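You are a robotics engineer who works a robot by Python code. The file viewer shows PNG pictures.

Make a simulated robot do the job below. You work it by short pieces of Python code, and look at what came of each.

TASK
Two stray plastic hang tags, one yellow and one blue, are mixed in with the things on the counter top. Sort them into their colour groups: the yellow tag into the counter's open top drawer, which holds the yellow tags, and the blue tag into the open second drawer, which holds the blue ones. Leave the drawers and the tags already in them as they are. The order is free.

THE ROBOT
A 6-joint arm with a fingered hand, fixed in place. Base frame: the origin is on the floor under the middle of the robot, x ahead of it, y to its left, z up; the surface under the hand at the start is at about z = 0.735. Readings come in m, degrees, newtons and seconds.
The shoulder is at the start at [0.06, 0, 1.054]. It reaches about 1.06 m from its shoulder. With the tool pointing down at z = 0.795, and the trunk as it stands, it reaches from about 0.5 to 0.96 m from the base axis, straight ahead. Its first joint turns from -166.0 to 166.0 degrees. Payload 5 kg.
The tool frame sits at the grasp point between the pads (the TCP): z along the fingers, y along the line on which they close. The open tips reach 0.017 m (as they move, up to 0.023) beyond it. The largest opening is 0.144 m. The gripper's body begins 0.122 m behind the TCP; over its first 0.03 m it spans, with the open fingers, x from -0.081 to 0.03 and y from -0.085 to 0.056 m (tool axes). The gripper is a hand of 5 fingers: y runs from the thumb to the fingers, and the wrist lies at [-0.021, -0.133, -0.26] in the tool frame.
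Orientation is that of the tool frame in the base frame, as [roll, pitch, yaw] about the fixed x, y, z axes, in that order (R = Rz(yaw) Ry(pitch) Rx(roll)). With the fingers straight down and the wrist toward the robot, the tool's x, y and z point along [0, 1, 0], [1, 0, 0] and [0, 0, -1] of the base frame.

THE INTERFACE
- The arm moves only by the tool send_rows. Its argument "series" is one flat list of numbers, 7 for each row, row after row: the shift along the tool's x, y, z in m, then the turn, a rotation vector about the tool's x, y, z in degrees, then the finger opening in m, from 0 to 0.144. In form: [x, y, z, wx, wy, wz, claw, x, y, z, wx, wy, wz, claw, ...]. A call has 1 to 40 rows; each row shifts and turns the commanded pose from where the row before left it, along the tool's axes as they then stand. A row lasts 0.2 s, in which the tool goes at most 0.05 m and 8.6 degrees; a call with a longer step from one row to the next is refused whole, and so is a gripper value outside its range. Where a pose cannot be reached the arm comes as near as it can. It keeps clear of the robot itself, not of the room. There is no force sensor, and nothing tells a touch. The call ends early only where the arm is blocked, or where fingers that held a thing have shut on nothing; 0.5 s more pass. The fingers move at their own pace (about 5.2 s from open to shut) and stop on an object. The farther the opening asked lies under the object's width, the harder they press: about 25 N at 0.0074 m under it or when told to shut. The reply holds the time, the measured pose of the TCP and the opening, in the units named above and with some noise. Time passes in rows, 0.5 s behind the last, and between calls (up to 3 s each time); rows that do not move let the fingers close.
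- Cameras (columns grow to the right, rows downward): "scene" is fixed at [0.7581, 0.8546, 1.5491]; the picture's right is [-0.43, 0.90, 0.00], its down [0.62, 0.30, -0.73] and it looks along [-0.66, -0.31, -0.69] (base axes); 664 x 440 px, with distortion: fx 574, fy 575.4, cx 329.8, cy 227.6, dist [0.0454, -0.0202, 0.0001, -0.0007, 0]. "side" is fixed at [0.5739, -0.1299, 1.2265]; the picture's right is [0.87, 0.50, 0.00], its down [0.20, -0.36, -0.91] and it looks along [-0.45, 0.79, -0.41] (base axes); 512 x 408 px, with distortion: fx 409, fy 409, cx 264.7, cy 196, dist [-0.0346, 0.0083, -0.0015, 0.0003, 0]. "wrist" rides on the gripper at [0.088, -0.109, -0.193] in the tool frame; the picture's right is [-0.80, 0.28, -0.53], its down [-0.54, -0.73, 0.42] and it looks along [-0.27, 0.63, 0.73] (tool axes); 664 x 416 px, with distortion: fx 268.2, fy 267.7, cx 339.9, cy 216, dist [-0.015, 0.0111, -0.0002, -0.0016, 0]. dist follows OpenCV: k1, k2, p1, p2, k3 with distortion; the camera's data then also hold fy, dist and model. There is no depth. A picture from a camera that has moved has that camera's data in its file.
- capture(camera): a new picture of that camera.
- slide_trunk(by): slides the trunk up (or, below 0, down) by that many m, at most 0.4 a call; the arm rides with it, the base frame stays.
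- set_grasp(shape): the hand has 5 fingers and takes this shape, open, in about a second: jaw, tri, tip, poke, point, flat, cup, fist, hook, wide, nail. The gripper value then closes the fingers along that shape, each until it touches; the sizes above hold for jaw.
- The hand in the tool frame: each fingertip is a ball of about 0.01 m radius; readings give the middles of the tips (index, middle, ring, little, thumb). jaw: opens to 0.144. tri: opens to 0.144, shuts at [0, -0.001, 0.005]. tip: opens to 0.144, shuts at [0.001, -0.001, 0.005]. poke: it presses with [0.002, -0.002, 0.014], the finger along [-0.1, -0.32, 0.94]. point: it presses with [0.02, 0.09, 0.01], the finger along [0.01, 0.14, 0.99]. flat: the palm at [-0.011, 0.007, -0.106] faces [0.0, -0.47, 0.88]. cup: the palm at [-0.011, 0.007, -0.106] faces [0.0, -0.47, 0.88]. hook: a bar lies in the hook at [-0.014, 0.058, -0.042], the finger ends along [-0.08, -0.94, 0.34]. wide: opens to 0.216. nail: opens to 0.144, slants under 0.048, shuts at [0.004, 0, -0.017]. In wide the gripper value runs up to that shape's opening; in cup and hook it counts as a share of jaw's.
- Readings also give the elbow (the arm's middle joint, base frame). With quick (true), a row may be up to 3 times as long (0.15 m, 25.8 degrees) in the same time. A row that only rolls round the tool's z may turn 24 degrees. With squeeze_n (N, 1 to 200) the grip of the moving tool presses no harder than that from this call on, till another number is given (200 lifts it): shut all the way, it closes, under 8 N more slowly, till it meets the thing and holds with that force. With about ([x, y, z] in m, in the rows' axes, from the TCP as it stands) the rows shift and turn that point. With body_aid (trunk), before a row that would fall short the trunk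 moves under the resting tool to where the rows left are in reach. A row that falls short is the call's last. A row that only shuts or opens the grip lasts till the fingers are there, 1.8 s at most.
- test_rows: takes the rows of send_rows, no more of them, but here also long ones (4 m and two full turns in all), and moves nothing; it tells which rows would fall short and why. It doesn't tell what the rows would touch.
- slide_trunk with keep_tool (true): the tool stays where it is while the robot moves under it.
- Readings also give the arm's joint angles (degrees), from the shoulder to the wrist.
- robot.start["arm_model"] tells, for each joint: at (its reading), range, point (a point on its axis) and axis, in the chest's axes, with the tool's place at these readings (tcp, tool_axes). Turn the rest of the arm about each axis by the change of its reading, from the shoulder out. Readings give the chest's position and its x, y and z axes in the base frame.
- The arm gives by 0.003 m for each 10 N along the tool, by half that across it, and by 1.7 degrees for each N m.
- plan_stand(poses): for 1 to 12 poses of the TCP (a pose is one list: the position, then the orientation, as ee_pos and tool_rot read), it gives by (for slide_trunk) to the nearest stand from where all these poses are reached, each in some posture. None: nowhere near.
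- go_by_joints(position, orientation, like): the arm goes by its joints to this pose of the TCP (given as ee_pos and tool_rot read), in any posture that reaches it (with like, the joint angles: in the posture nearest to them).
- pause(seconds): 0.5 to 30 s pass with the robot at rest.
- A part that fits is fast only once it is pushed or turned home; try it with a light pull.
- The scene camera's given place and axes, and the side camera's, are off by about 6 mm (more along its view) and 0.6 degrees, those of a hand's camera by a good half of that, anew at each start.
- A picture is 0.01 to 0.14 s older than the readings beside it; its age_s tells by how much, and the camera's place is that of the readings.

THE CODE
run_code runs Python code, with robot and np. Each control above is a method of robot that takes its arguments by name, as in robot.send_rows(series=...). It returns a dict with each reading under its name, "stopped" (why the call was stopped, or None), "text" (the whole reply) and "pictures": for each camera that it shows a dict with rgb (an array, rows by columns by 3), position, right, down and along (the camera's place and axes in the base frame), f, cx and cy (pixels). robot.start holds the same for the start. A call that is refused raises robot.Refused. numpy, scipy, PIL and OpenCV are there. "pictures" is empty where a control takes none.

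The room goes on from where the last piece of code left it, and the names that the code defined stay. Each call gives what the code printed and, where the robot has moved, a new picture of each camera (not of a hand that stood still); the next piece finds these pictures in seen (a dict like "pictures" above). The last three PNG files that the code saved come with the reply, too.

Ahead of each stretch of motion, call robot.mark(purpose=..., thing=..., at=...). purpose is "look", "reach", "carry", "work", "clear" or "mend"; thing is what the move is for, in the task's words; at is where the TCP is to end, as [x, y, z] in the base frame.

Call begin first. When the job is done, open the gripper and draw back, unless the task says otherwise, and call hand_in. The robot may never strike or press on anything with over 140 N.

Request:
begin()

```text
The code runs in /workdir/runs/start0.
time_s: 0.0
ee_pos: [0.1906, 0.5042, 1.1331]
tool_rot: [-179.9, 0.0, 90.1]
opening: 0.1434
shape: jaw
fingertips: [[0.0083, 0.0814, 0.0051], [-0.0161, 0.082, 0.0055], [-0.0385, 0.0834, 0.0002], [-0.061, 0.0796, -0.0261], [0.0004, -0.0834, 0.0031]]
joint angles: [-90.4, 4.8, 0.0, 91.8, -69.0, 102.4, 62.4]
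elbow: [0.0571, 0.0702, 1.4041]
trunk travel left (down, up): [-0.463, 0.127]
chest position: [-0.0002, 0.0011, 1.0547]
chest axes: [[1.0, -0.0004, 0.0003], [0.0004, 1.0, -0.0017], [-0.0003, 0.0017, 1.0]]
at 0 s; pictures: scene, wrist, side
```

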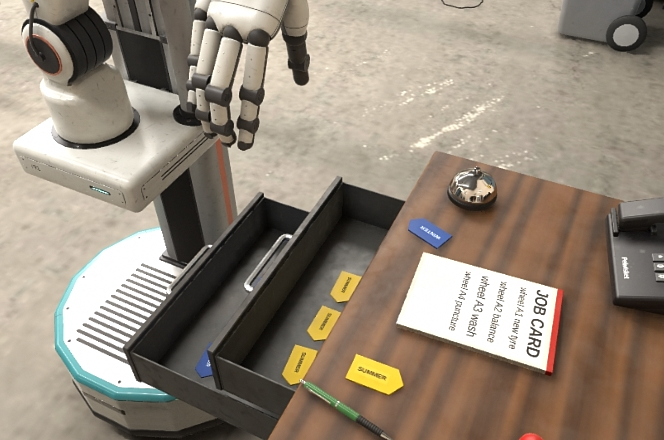

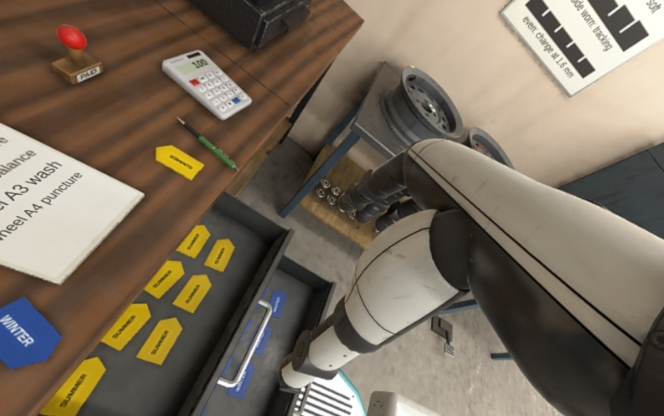

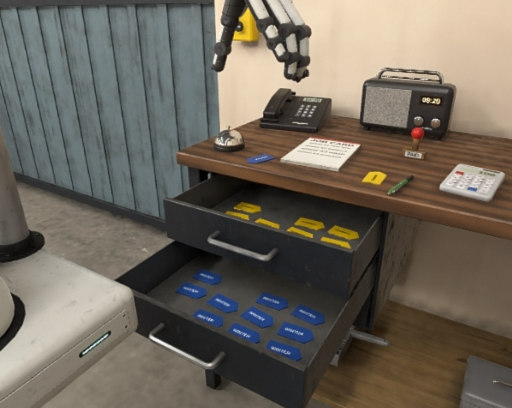

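```python
import cv2, json
from PIL import Image
st=robot.start
print({k:v for k,v in st.items() if k not in('pictures',)})
P=st['pictures']
for k,v in P.items():
    print(k,{a:b for a,b in v.items() if a!='rgb'})
    Image.fromarray(v['rgb']).resize((v['rgb'].shape[1]*2,v['rgb'].shape[0]*2),Image.LANCZOS).save(f'{k}0.png')
```

```text
{'stopped': None, 'text': 'time_s: 0.0\nee_pos: [0.1906, 0.5042, 1.1331]\ntool_rot: [-179.9, 0.0, 90.1]\nopening: 0.1434\nshape: jaw\nfingertips: [[0.0083, 0.0814, 0.0051], [-0.0161, 0.082, 0.0055], [-0.0385, 0.0834, 0.0002], [-0.061, 0.0796, -0.0261], [0.0004, -0.0834, 0.0031]]\njoint angles: [-90.4, 4.8, 0.0, 91.8, -69.0, 102.4, 62.4]\nelbow: [0.0571, 0.0702, 1.4041]\ntrunk travel left (down, up): [-0.463, 0.127]\nchest position: [-0.0002, 0.0011, 1.0547]\nchest axes: [[1.0, -0.0004, 0.0003], [0.0004, 1.0, -0.0017], [-0.0003, 0.0017, 1.0]]', 'time_s': 0.0, 'ee_pos': [0.1906, 0.5042, 1.1331], 'tool_rot': [-179.9, 0.0, 90.1], 'opening': 0.1434, 'shape': 'jaw', 'fingertips': [[0.0083, 0.0814, 0.0051], [-0.0161, 0.082, 0.0055], [-0.0385, 0.0834, 0.0002], [-0.061, 0.0796, -0.0261], [0.0004, -0.0834, 0.0031]], 'joint angles': [-90.4, 4.8, 0.0, 91.8, -69.0, 102.4, 62.4], 'elbow': [0.0571, 0.0702, 1.4041], 'trunk travel left (down, up)': [-0.463, 0.127], 'chest position': [-0.0002, 0.0011, 1.0547], 'chest axes': [[1.0, -0.0004, 0.0003], [0.0004, 1.0, -0.0017], [-0.0003, 0.0017, 1.0]], 'arm_model': {'at': [-90.37, 4.84, 0.0, 91.78, -69.02, 102.43, 62.44], 'range': [[-164.0, 164.0], [-84.0, 118.0], [0.0, 0.0], [2.0, 147.0], [-164.0, 164.0], [-164.0, 164.0], [-172.0, 172.0]], 'point': [[0.0602, -0.0015, -0.1714], [0.0603, -0.0018, 0.0002], [0.0603, 0.007, 0.106], [0.0599, 0.0665, 0.3495], [0.0591, 0.2014, 0.3735], [0.0573, 0.4786, 0.3418], [0.0993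, 0.4787, 0.2858]], 'axis': [[-0.0003, 0.0017, -1.0], [-1.0, -0.0065, 0.0003], [0.0, 0.0, 0.0], [-1.0, -0.0065, 0.0003], [-0.0065, 0.9935, -0.1136], [-0.3129, 0.4031, -0.86], [0.6009, 0.0019, -0.7993]], 'slides': [False, False, False, False, False, False, False], 'tcp': [0.1903, 0.5005, 0.0815], 'tool_axes': [[0.0004, 1.0, 0.0027], [1.0, -0.0004, -0.0011], [-0.0011, 0.0027, -1.0]]}}
scene {'position': array([0.7581, 0.8546, 1.5491]), 'right': array([-0.4311,  0.9023,  0.    ]), 'down': array([ 0.6193,  0.2959, -0.7273]), 'along': array([-0.6562, -0.3136, -0.6863]), 'f': 574.0, 'cx': 329.8, 'cy': 227.6, 'fy': 575.4, 'dist': array([ 0.0454, -0.0202,  0.0001, -0.0007,  0.    ]), 'model': 'radial', 'age_s': 0.028}
wrist {'position': array([0.0809, 0.591 , 1.3253]), 'right': array([ 0.2829, -0.7967,  0.5342]), 'down': array([-0.7278, -0.5411, -0.4214]), 'along': array([ 0.6246, -0.2695, -0.7329]), 'f': 268.2, 'cx': 339.9, 'cy': 216.0, 'fy': 267.7, 'dist': array([-0.015 ,  0.0111, -0.0002, -0.0016,  0.    ]), 'model': 'radial', 'age_s': 0.041}
side {'position': array([ 0.5739, -0.1299,  1.2265]), 'right': array([0.8673, 0.4978, 0.    ]), 'down': array([ 0.2041, -0.3555, -0.9121]), 'along': array([-0.4541,  0.7911, -0.4099]), 'f': 409.0, 'cx': 264.7, 'cy': 196.0, 'fy': 409.0, 'dist': array([-0.0346,  0.0083, -0.0015,  0.0003,  0.    ]), 'model': 'radial', 'age_s': 0.032}
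at 0 s; pictures: scene0.png, wrist0.png, side0.png
```

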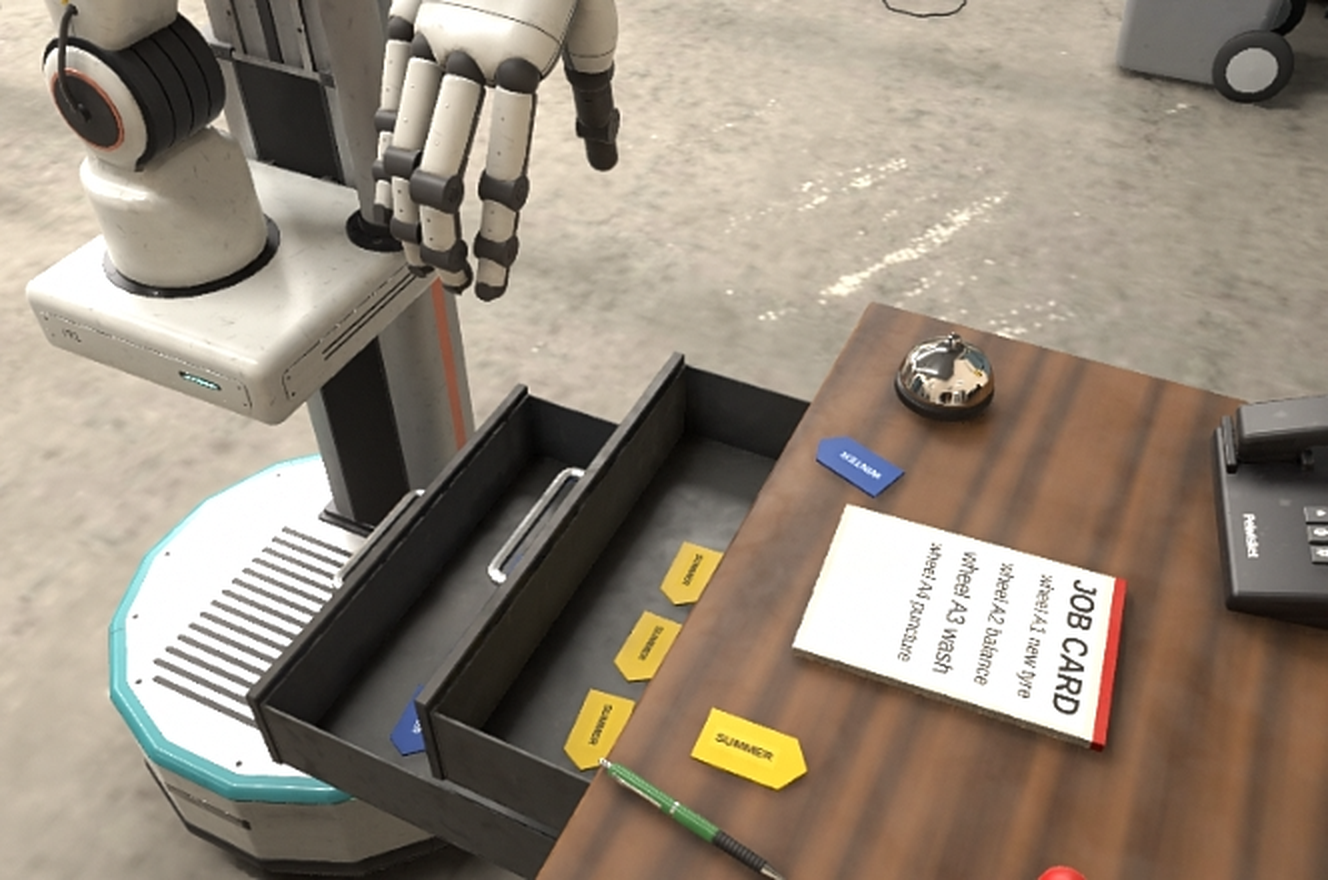

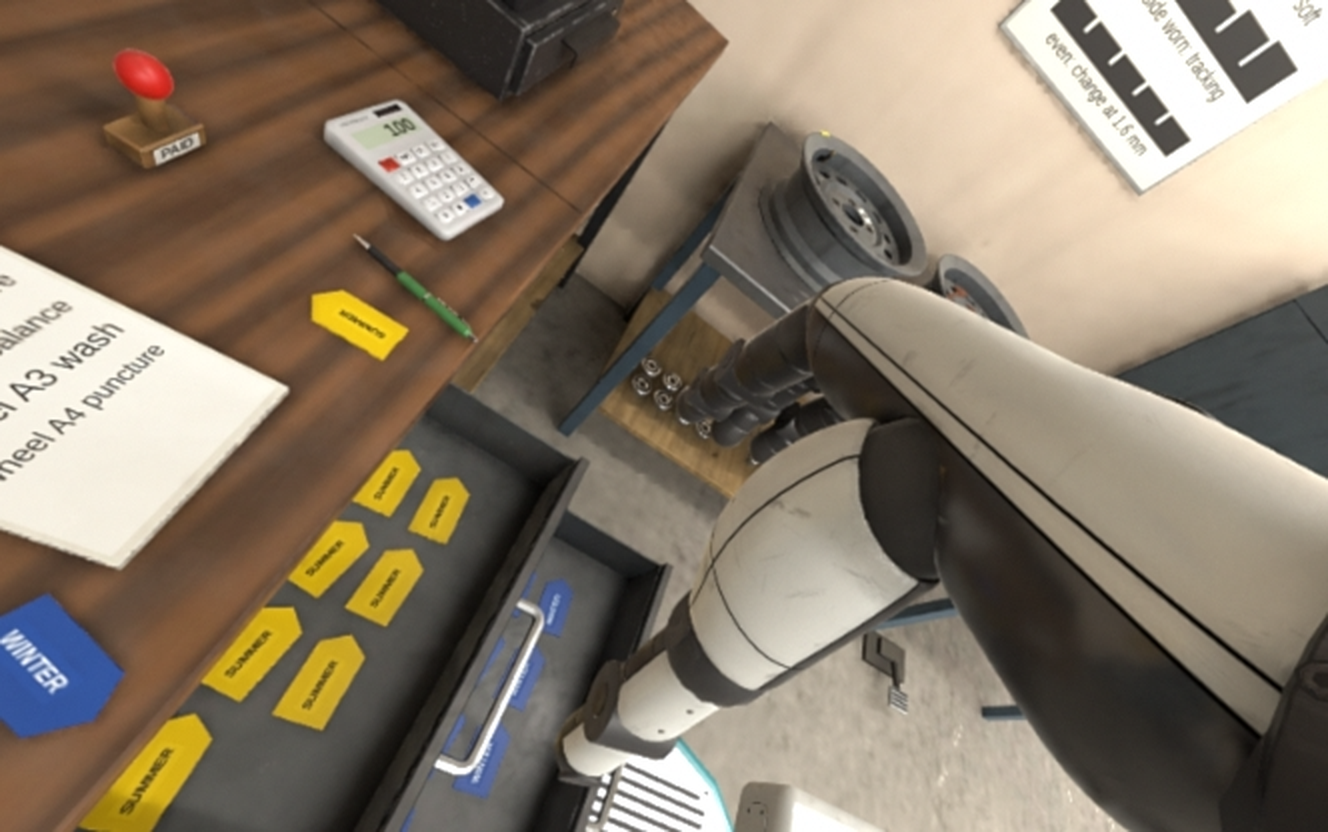

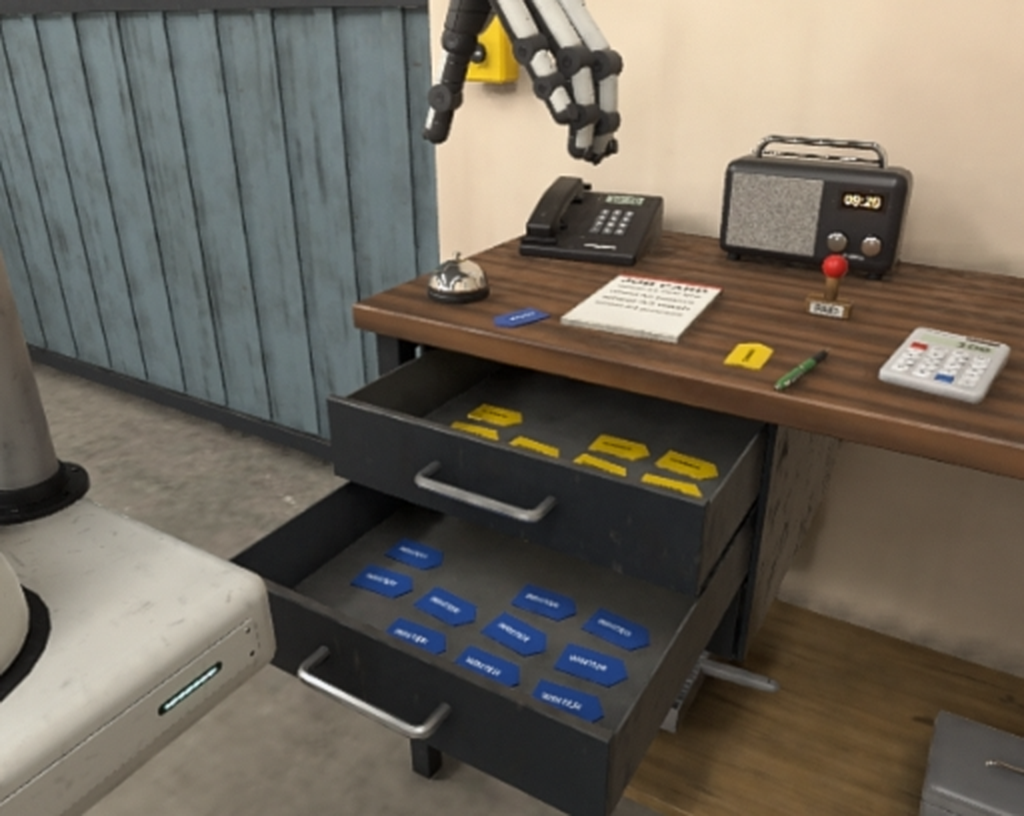

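```python
from scipy.spatial.transform import Rotation as Rot
from scipy.optimize import least_squares
def Kof(c): return np.array([[c['f'],0,c['cx']],[0,c.get('fy',c['f']),c['cy']],[0,0,1.]])
def Rof(c): return np.array([c['right'],c['down'],c['along']],float)
def ray(c,uv):
    p=cv2.undistortPoints(np.array([[uv]],float),Kof(c),np.array(c['dist'],float))[0,0]
    d=Rof(c).T@np.array([p[0],p[1],1.]); return np.array(c['position'],float),d/np.linalg.norm(d)
def proj(c,X):
    X=np.atleast_2d(np.array(X,float)); Y=(X-c['position'])@Rof(c).T
    return cv2.projectPoints(Y,np.zeros(3),np.zeros(3),Kof(c),np.array(c['dist'],float))[0][:,0]
def onz(c,uv,z):
    o,d=ray(c,uv); return o+d*(z-o[2])/d[2]
def tri(obs):
    A=np.zeros((3,3));b=np.zeros(3)
    for c,uv in obs:
        o,d=ray(c,uv);M=np.eye(3)-np.outer(d,d);A+=M;b+=M@o
    X=np.linalg.solve(A,b)
    return X,[np.round(proj(c,X)[0]-uv,1) for c,uv in obs]
def crop(c,x0,y0,x1,y1,s,name,pts=None,step=10):
    im=cv2.resize(c['rgb'][y0:y1,x0:x1],None,fx=s,fy=s,interpolation=cv2.INTER_CUBIC).copy()
    for x in range((x0//step+1)*step,x1,step):
        X=int((x-x0+.5)*s);cv2.line(im,(X,0),(X,8),(255,255,255),1);cv2.putText(im,str(x),(X-12,20),0,.35,(255,255,255),1)
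    for y in range((y0//step+1)*step,y1,step):
        Y=int((y-y0+.5)*s);cv2.line(im,(0,Y),(8,Y),(255,255,255),1);cv2.putText(im,str(y),(10,Y+4),0,.35,(255,255,255),1)
    if pts is not None:
        for p in pts: cv2.circle(im,(int((p[0]-x0+.5)*s),int((p[1]-y0+.5)*s)),3,(255,0,0),-1)
    if name: Image.fromarray(im).save(name)
    return im
# average several pictures to cut noise
def avg(cam,n=5):
    L=[robot.capture(camera=cam)['pictures'][cam] for i in range(n)]
    c=dict(L[-1]); c['rgb']=np.mean([l['rgb'] for l in L],0).round().astype(np.uint8); return c
S0,W0,D0=avg('scene'),avg('wrist'),avg('side')
a=crop(S0,335,340,415,405,8,None);b=crop(S0,390,200,470,265,8,None)
Image.fromarray(np.hstack([a,b])).save('a.png')
a=crop(W0,140,130,220,195,8,None);b=crop(W0,0,292,80,372,8,None)
Image.fromarray(np.hstack([np.pad(a,((0,120),(0,0),(0,0))),b])).save('b.png')
a=crop(D0,350,160,400,195,12,None);b=crop(D0,235,142,285,177,12,None)
Image.fromarray(np.hstack([a,b])).save('c.png')
```

```text
at 0 s; pictures: a.png, b.png, c.png
```

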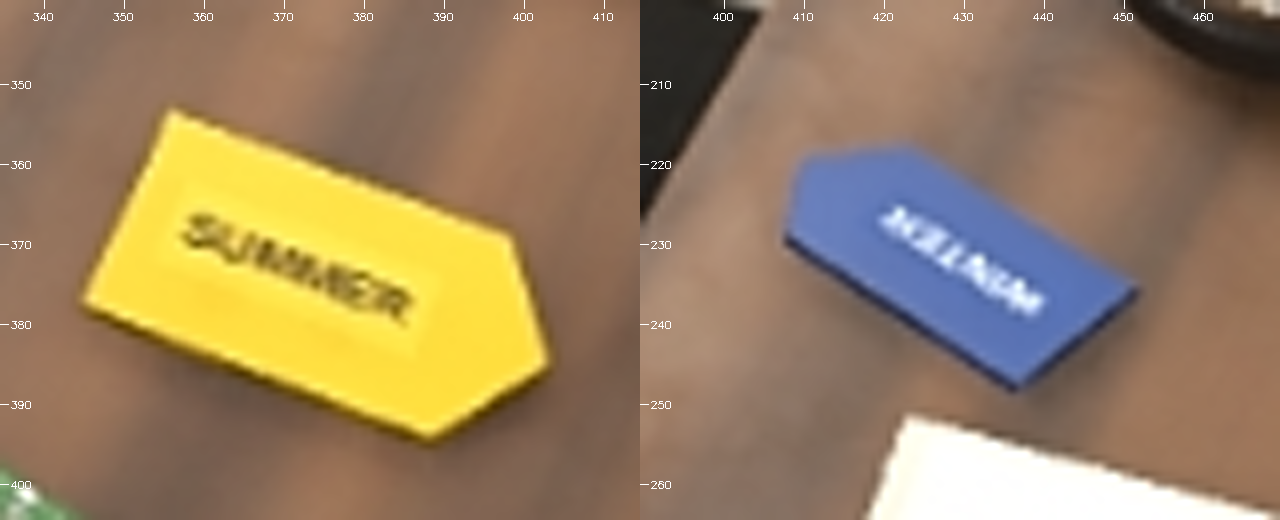

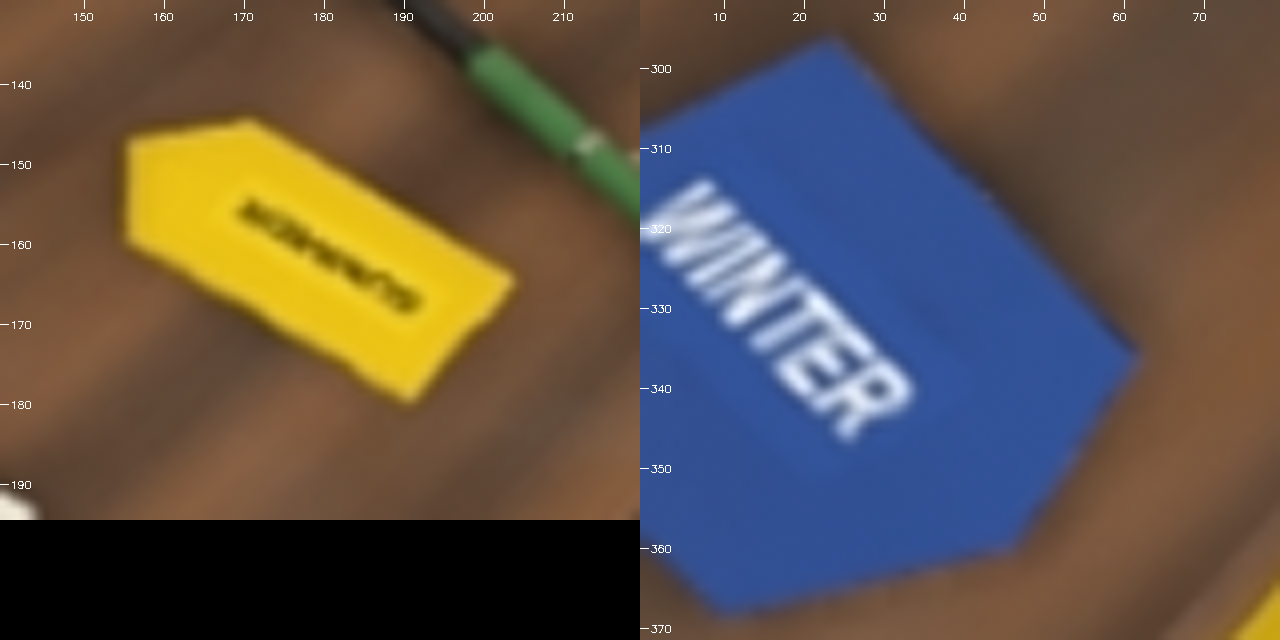

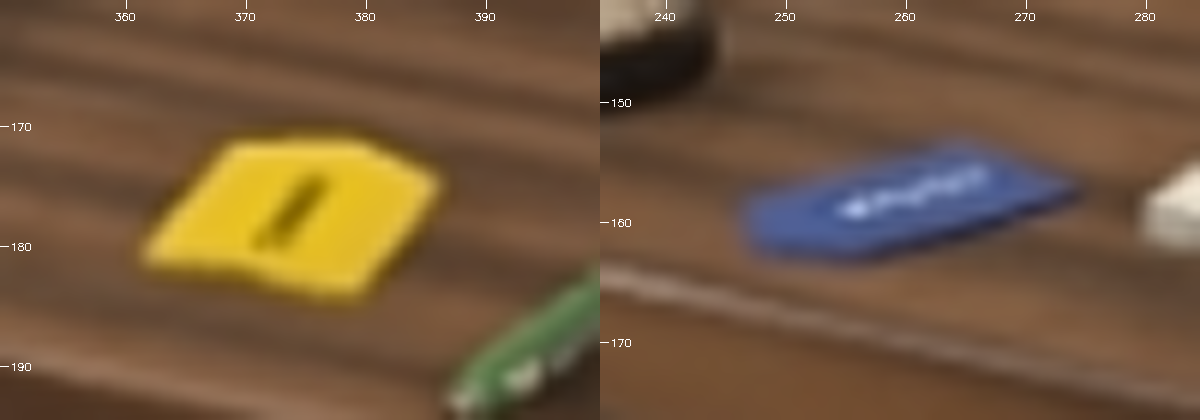

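```python
Y={'A':[(355.8,352.9),(191.2,180.0),(361.2,181)],'B':[(398.5,368.8),(155.3,159.6),(368.7,171.5)],'T':[(403.3,384.8),(155.5,146.8),(379,171)],'C':[(388.3,394.5),(170.8,144.0),(386.3,174.6)],'D':[(344.6,377.2),(204.2,164.4),(379.7,183.6)]}
B={'T':[(409.8,219.2),(46.5,360),(246.7,161.7)],'sm':[(422.7,217.3),(10,369),(246,157.8)],'qm':[(451.8,235.2),None,(264.7,153)],'qp':[(436.5,247.3),(23.7,295.7),(274.5,156.8)],'sp':[(407.6,228.5),(62.3,336.2),(256.5,162.3)]}
cams=[S0,W0,D0]
for n,T in(('Y',Y),('B',B)):
    for k,v in T.items():
        X,r=tri([(c,u) for c,u in zip(cams,v) if u]);print(n,k,X.round(4),r)
crop(S0,110,160,430,440,4,'a.png',step=20)
crop(W0,0,170,360,416,4,'b.png',step=20)
crop(D0,100,140,400,408,4,'c.png',step=20);
```

```text
Y A [0.3384 0.6972 0.8895] [array([2.8, 3.2]), array([ 3.6, -0.2]), array([-2.3, -0.8])]
Y B [0.3364 0.7575 0.8906] [array([2.7, 2.6]), array([ 3.7, -0.8]), array([-2.4, -0.3])]
Y T [0.3565 0.7716 0.8911] [array([2.9, 2.8]), array([ 3.8, -0.6]), array([-2.5, -0.4])]
Y C [0.3773 0.7596 0.8905] [array([3.3, 2.9]), array([ 3.8, -0.1]), array([-2.3, -0.5])]
Y D [0.3788 0.6994 0.8903] [array([3.2, 3.1]), array([ 3.6, -0.2]), array([-2.3, -0.6])]
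B T [0.0608 0.6727 0.8952] [array([1.4, 2.4]), array([4.2, 1.3]), array([-0.5, -1.5])]
B sm [0.0473 0.6908 0.8969] [array([1.5, 1.8]), array([5.1, 0.5]), array([-0.6, -1.2])]
B qm [0.0697 0.7446 0.8972] [array([-0.4,  1.8]), array([-0.8, -0.9])]
B qp [0.1046 0.7332 0.8964] [array([1.5, 1.7]), array([4.5, 0.3]), array([-0.8, -1.1])]
B sp [0.0842 0.6777 0.896 ] [array([1.7, 2.3]), array([ 4.7, -0. ]), array([-1.1, -1.4])]
at 0 s; pictures: a.png, b.png, c.png
```

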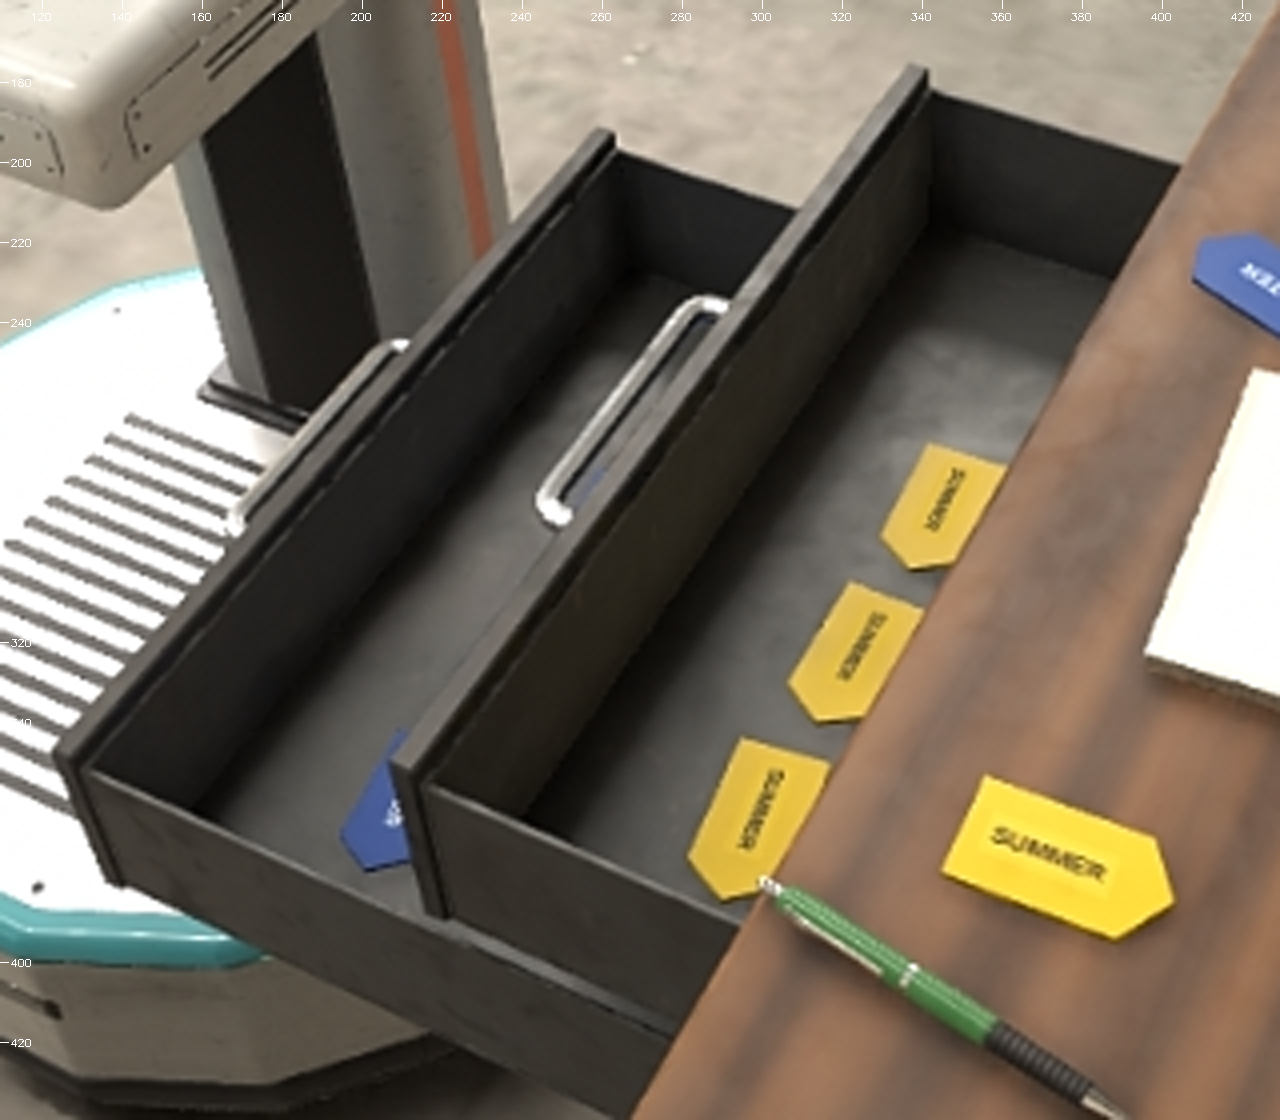

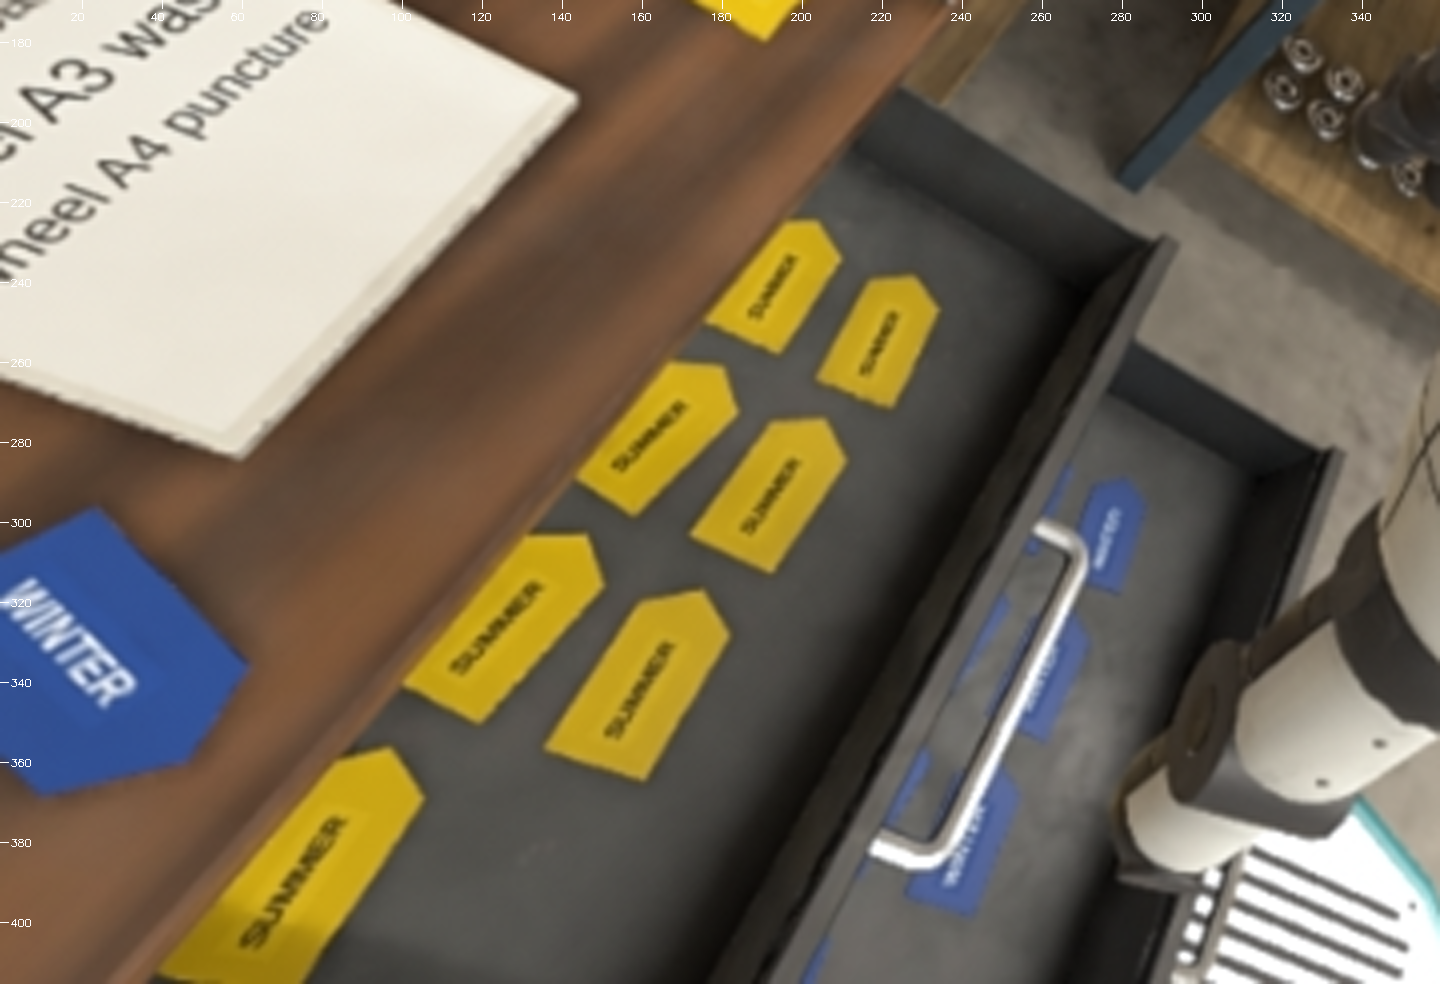

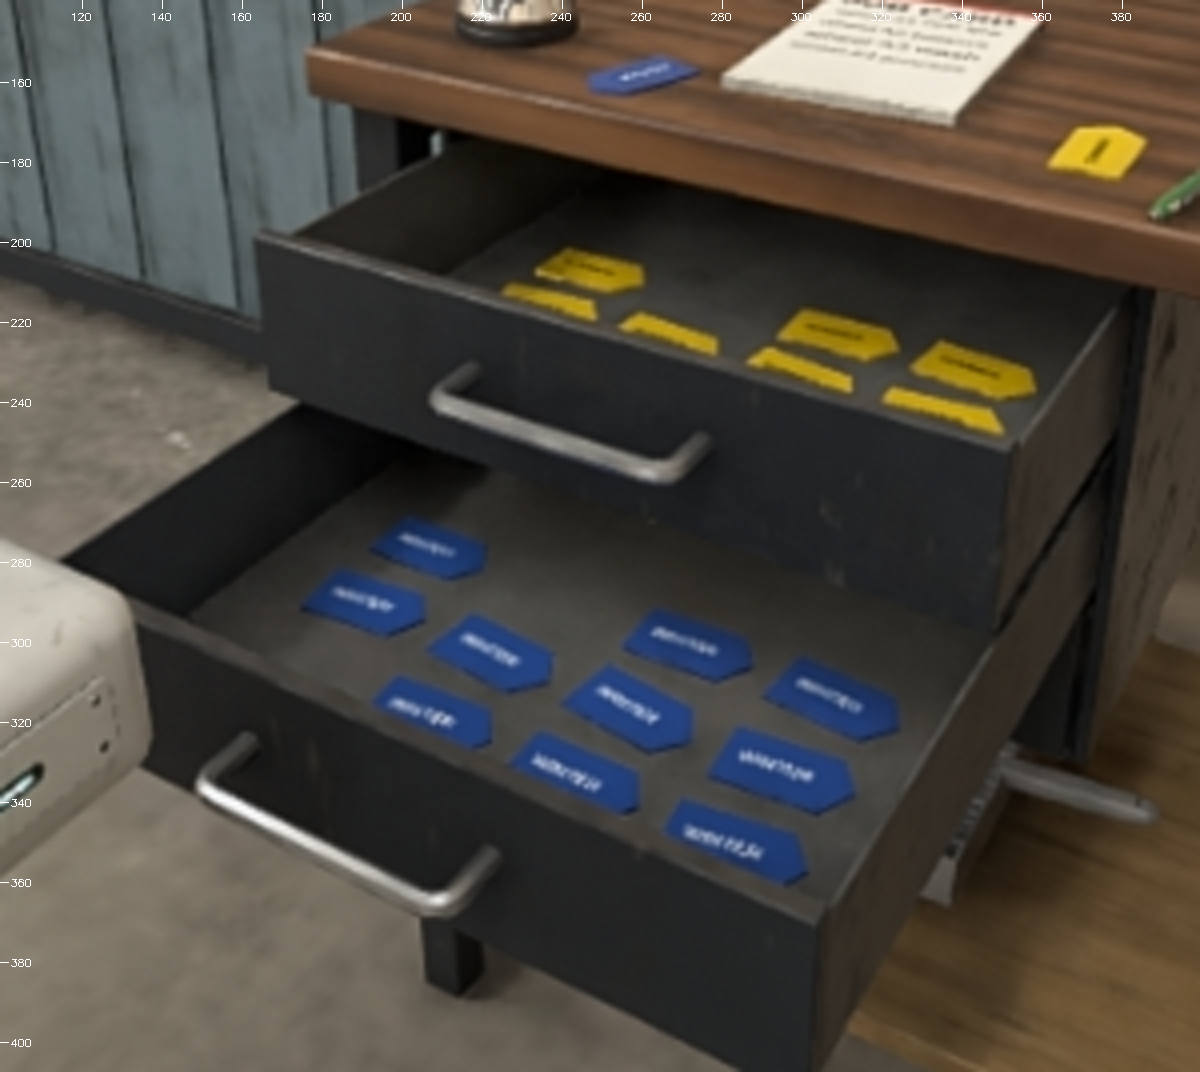

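```python
pts={}
for k,v in Y.items(): pts['Y'+k]=v
for k,v in B.items(): pts['B'+k]=v
pts.update({'d1op':[(207.5,349.5),(294.5,230),(351,252)],'d1ip':[(212.5,351.5),(290,228),(354,249.5)],'d1om':[(337.3,175.3),None,(163.5,198)],
'd2op':[(122.5,347),(335.5,282),(303.5,370)],
'y3a':[(295,343.7),(222.5,271.7),None],'y3b':[(317,349.5),(203.5,264.5),None],'y3c':[(281.3,373),(234.5,246.5),None],'y3t':[(289.8,384.3),(228,238),None],
'y2a':[(322,304.7),(192.5,312.7),None],'y2c':[(306.3,329.7),(211.3,284.3),None],'y2t':[(313.5,340),(206,273.7),None],
'y1a':[(341.8,270),(161,364.7),None],'y1c':[(329.3,293.3),(182,328),None],'y1t':[(337.3,301.8),(175.3,316.6),None],
'b3c':[(194.5,367.3),(286,295),(295.7,360.5)],'b3t':[(200.7,377),(281.7,288),(301.5,357)],
'ccorner':[(434.5,150.7),None,(176.3,152.3)],'pen':[(300.5,380),(237.5,170),(388,193)],
'stamp':[None,(71.5,36.5),(417,132.7)],'bell':[(476.3,169),None,(229,126.5)]})
def adj(c,p):
    c=dict(c);dR=Rot.from_rotvec(p[3:6]).as_matrix()
    c['position']=np.array(c['position'])+p[:3]
    for k in('right','down','along'): c[k]=dR@np.array(c[k])
    return c
names=list(pts)
X0=np.array([tri([(c,u) for c,u in zip(cams,pts[k]) if u])[0] for k in names])
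def res(x):
    r=[];cs=[adj(c,x[6*i:6*i+6]) for i,c in enumerate(cams)]
    for i,s in enumerate((1,.55,1)):
        r+=list(x[6*i:6*i+3]/(.004*s))+list(x[6*i+3:6*i+6]/np.radians(.4*s))
    X=x[18:].reshape(-1,3);D=dict(zip(names,X))
    for k in names:
        for c,u in zip(cs,pts[k]):
            if u: r+=list((proj(c,D[k])[0]-u)/(.4 if k[0] in 'YBy' else .9))
    for grp in([k for k in names if k[0] in 'YB'],[k for k in names if k[0]=='y'],['d1op','d1ip','d1om']):
        z=np.array([D[k][2] for k in grp]);r+=list((z-z.mean())/.0003)
    return np.array(r)
s=least_squares(res,np.r_[np.zeros(18),X0.ravel()],x_scale=.01)
print(s.cost,len(s.fun))
for i in range(3): print(s.x[6*i:6*i+3].round(4),np.degrees(s.x[6*i+3:6*i+6]).round(2))
D=dict(zip(names,s.x[18:].reshape(-1,3)))
cov=np.linalg.inv(s.jac.T@s.jac);sd=np.sqrt(np.diag(cov))[18:].reshape(-1,3)
for k,e in zip(names,sd): print(k,D[k].round(4),e.round(4))
Sa,Wa,Da=[adj(c,s.x[6*i:6*i+6]) for i,c in enumerate(cams)]
def Rt(rot): return Rot.from_euler('xyz',rot,degrees=True).as_matrix()
tips=np.array(st['ee_pos'])+np.array(st['fingertips'])@Rt(st['tool_rot']).T
crop(Sa,170,30,330,170,6,'a.png',proj(Sa,tips));crop(Da,200,20,330,100,8,'b.png',proj(Da,tips));crop(Wa,260,170,440,410,4,'c.png',proj(Wa,tips));
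```

```text
25.220282766412545 191
[ 0.0026  0.0011 -0.0042] [ 0.73 -0.48 -0.05]
[-0.0009 -0.001   0.002 ] [-0.29 -0.07 -0.12]
[ 0.0004  0.0023 -0.0025] [-0.39 -0.41  0.19]
YA [0.3423 0.7009 0.8783] [0.0021 0.0025 0.0031]
YB [0.3401 0.7621 0.8784] [0.0021 0.0026 0.0031]
YT [0.3603 0.7764 0.8786] [0.0022 0.0026 0.0031]
YC [0.3815 0.7641 0.8786] [0.0022 0.0026 0.0031]
YD [0.3832 0.7031 0.8786] [0.0021 0.0025 0.0031]
BT [0.0596 0.677  0.8784] [0.0025 0.0024 0.0031]
Bsm [0.0449 0.6959 0.8786] [0.0026 0.0025 0.0031]
Bqm [0.0659 0.753  0.8786] [0.0027 0.0027 0.0031]
Bqp [0.1041 0.7391 0.8787] [0.0024 0.0026 0.0031]
Bsp [0.0829 0.682  0.8786] [0.0024 0.0024 0.0031]
d1op [0.3986 0.4903 0.8268] [0.0023 0.0026 0.0033]
d1ip [0.399  0.5    0.8268] [0.0023 0.0026 0.0033]
d1om [-0.0513  0.4915  0.8268] [0.0035 0.0029 0.0033]
d2op [0.3989 0.3014 0.7144] [0.0024 0.0029 0.004 ]
y3a [0.2782 0.568  0.7321] [0.0023 0.0026 0.0038]
y3b [0.2728 0.607  0.7321] [0.0023 0.0026 0.0038]
y3c [0.3382 0.575  0.7322] [0.0022 0.0026 0.0038]
y3t [0.3493 0.5969 0.7321] [0.0022 0.0026 0.0038]
y2a [0.1845 0.573  0.7321] [0.0024 0.0026 0.0039]
y2c [0.2451 0.5725 0.7321] [0.0023 0.0026 0.0038]
y2t [0.2586 0.593  0.7321] [0.0023 0.0026 0.0038]
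y1a [0.0943 0.5698 0.7321] [0.0026 0.0026 0.0039]
y1c [0.155  0.5736 0.7321] [0.0025 0.0026 0.0039]
y1t [0.1669 0.5947 0.7321] [0.0024 0.0026 0.0039]
b3c [0.341  0.3895 0.6244] [0.0025 0.0029 0.0045]
b3t [0.3491 0.4076 0.6201] [0.0025 0.003  0.0046]
ccorner [-0.1496  0.6537  0.8738] [0.0042 0.0031 0.0039]
pen [0.4131 0.6536 0.8814] [0.0023 0.0026 0.0033]
stamp [0.4069 0.9344 0.9396] [0.0029 0.0036 0.0037]
bell [-0.0457  0.7527  0.9362] [0.0038 0.003  0.0036]
at 0 s; pictures: a.png, b.png, c.png
```

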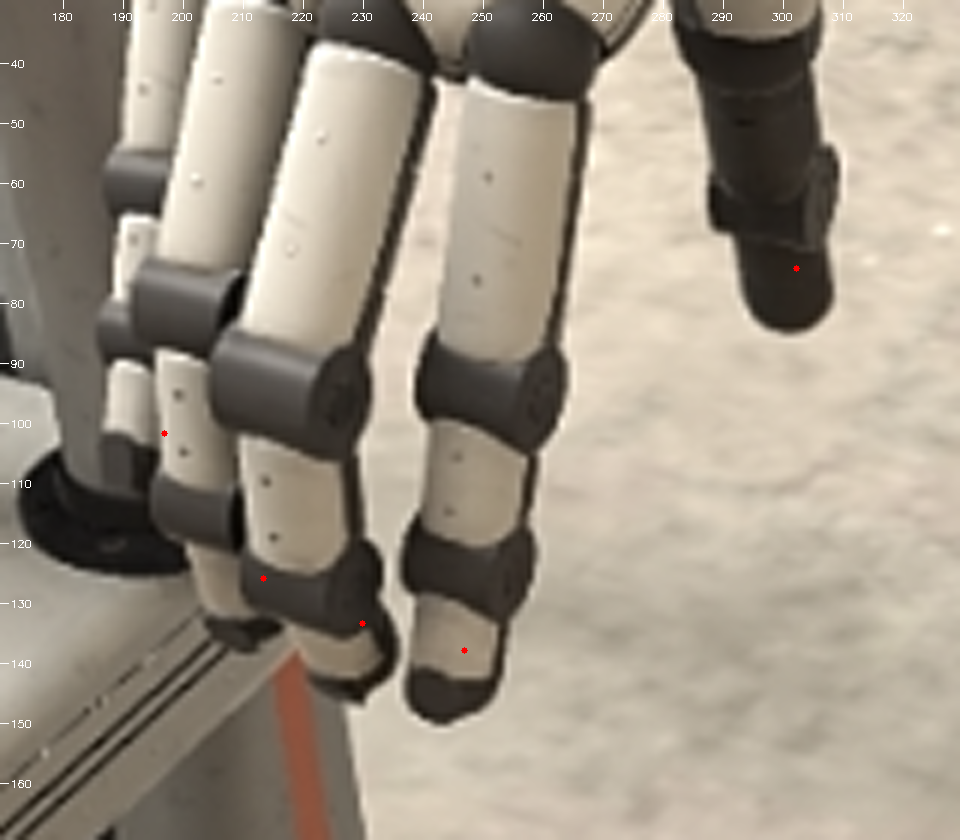

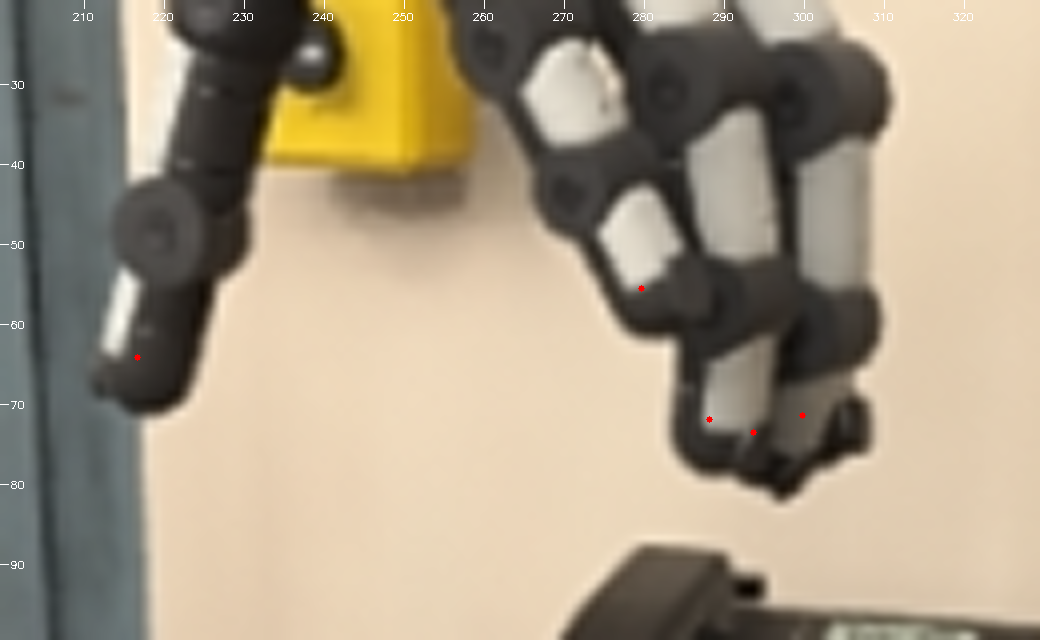

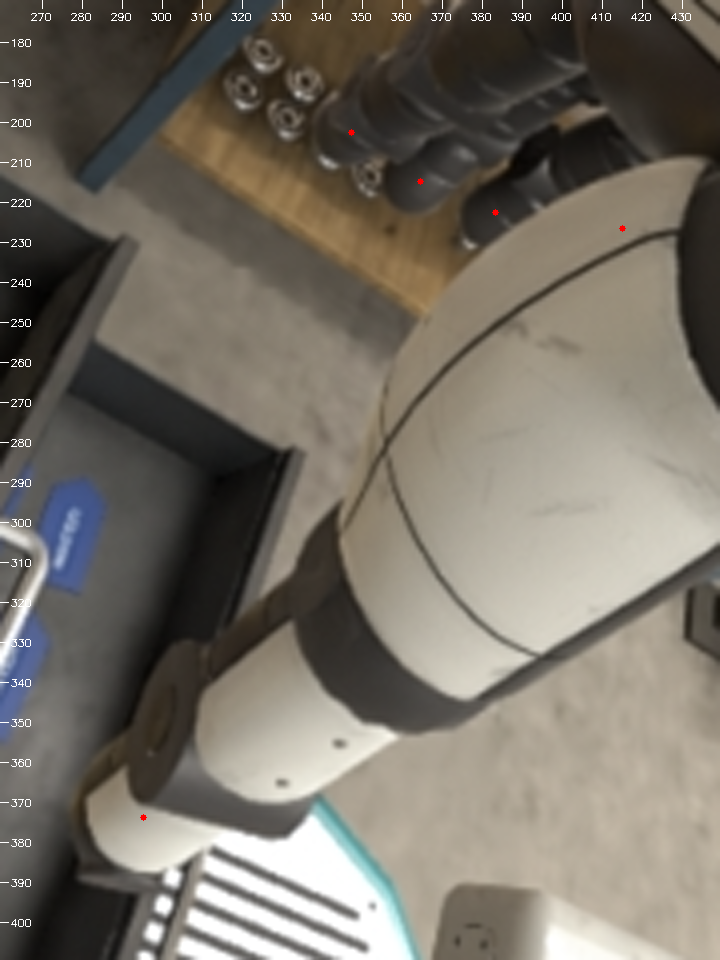

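```python
anch=[(0,tips[4],(300.6,77)),(0,tips[0],(244.7,141.5)),(2,tips[4],(218,65)),(2,tips[3],(281,56)),(2,tips[2],(289,73)),(1,tips[0],(346.3,203)),(1,tips[1],(363.7,215))]
def res2(x):
    cs=[adj(c,x[6*i:6*i+6]) for i,c in enumerate(cams)]
    return np.r_[res(x),np.concatenate([(proj(cs[i],X)[0]-u)/1.2 for i,X,u in anch])]
s=least_squares(res2,s.x,x_scale=.01);print(s.cost)
for i in range(3): print(s.x[6*i:6*i+3].round(4),np.degrees(s.x[6*i+3:6*i+6]).round(2))
D=dict(zip(names,s.x[18:].reshape(-1,3)))
for k in names: print(k,D[k].round(4))
Sa,Wa,Da=[adj(c,s.x[6*i:6*i+6]) for i,c in enumerate(cams)]
def ortho(c,z,x0,x1,y0,y1,ppm=2000,g=.05):
    xs=np.arange(x0,x1,1/ppm);ys=np.arange(y1,y0,-1/ppm)
    G=np.stack(np.meshgrid(xs,ys),-1);X=np.concatenate([G,np.full(G.shape[:2]+(1,),z)],-1).reshape(-1,3)
    Yc=(X-c['position'])@Rof(c).T;x=Yc[:,0]/Yc[:,2];y=Yc[:,1]/Yc[:,2];r2=x*x+y*y;k1,k2,p1,p2,k3=c['dist']
    f=1+k1*r2+k2*r2*r2
    u=(x*f+2*p1*x*y+p2*(r2+2*x*x))*c['f']+c['cx'];v=(y*f+p1*(r2+2*y*y)+2*p2*x*y)*c['fy']+c['cy']
    im=cv2.remap(c['rgb'],u.reshape(G.shape[:2]).astype('f4'),v.reshape(G.shape[:2]).astype('f4'),cv2.INTER_CUBIC).copy()
    for x in np.arange(np.ceil(x0/g)*g,x1,g):
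        X=int(round((x-x0)*ppm));cv2.line(im,(X,0),(X,im.shape[0]),(0,200,200),1);cv2.putText(im,f'{x:.2f}',(X+2,12),0,.4,(255,80,80),1)
    for y in np.arange(np.ceil(y0/g)*g,y1,g):
        V=int(round((y1-y)*ppm));cv2.line(im,(0,V),(im.shape[1],V),(0,200,200),1);cv2.putText(im,f'{y:.2f}',(2,V-2),0,.4,(255,80,80),1)
    return im
Image.fromarray(ortho(Sa,D['YA'][2],-.16,.5,.6,.95)).save('a.png')
Image.fromarray(np.vstack([ortho(c,D['y1a'][2],-.1,.45,.47,.75,1500) for c in(Sa,Wa,Da)])).save('b.png')
Image.fromarray(np.vstack([ortho(c,D['y1a'][2]-.112,-.1,.45,.28,.56,1500) for c in(Sa,Wa,Da)])).save('c.png')
```

```text
28.266520073170756
[-0.0002  0.0018 -0.0024] [ 0.65 -0.5  -0.08]
[-0.0022 -0.0006  0.0045] [-0.32 -0.   -0.12]
[-0.002   0.0031 -0.0026] [-0.26 -0.37  0.19]
YA [0.3401 0.701  0.8808]
YB [0.338  0.7621 0.8809]
YT [0.3581 0.7764 0.8812]
YC [0.3792 0.7641 0.8811]
YD [0.3809 0.7031 0.8811]
BT [0.0578 0.6772 0.881 ]
Bsm [0.0431 0.6961 0.8811]
Bqm [0.064  0.7532 0.8811]
Bqp [0.1022 0.7393 0.8812]
Bsp [0.081  0.6822 0.8811]
d1op [0.3962 0.4904 0.8294]
d1ip [0.3967 0.5001 0.8294]
d1om [-0.0531  0.492   0.8294]
d2op [0.3966 0.3016 0.7173]
y3a [0.276  0.5681 0.7348]
y3b [0.2706 0.607  0.7349]
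y3c [0.3359 0.5751 0.735 ]
y3t [0.347  0.5969 0.7349]
y2a [0.1824 0.5731 0.7349]
y2c [0.2429 0.5726 0.7349]
y2t [0.2565 0.593  0.7349]
y1a [0.0923 0.5699 0.7349]
y1c [0.153  0.5737 0.7348]
y1t [0.1648 0.5948 0.7349]
b3c [0.3388 0.3897 0.6276]
b3t [0.3468 0.4078 0.6233]
ccorner [-0.1512  0.6541  0.8763]
pen [0.4108 0.6537 0.8839]
stamp [0.4045 0.9339 0.9423]
bell [-0.0475  0.7531  0.9386]
at 0 s; pictures: a.png, b.png, c.png
```

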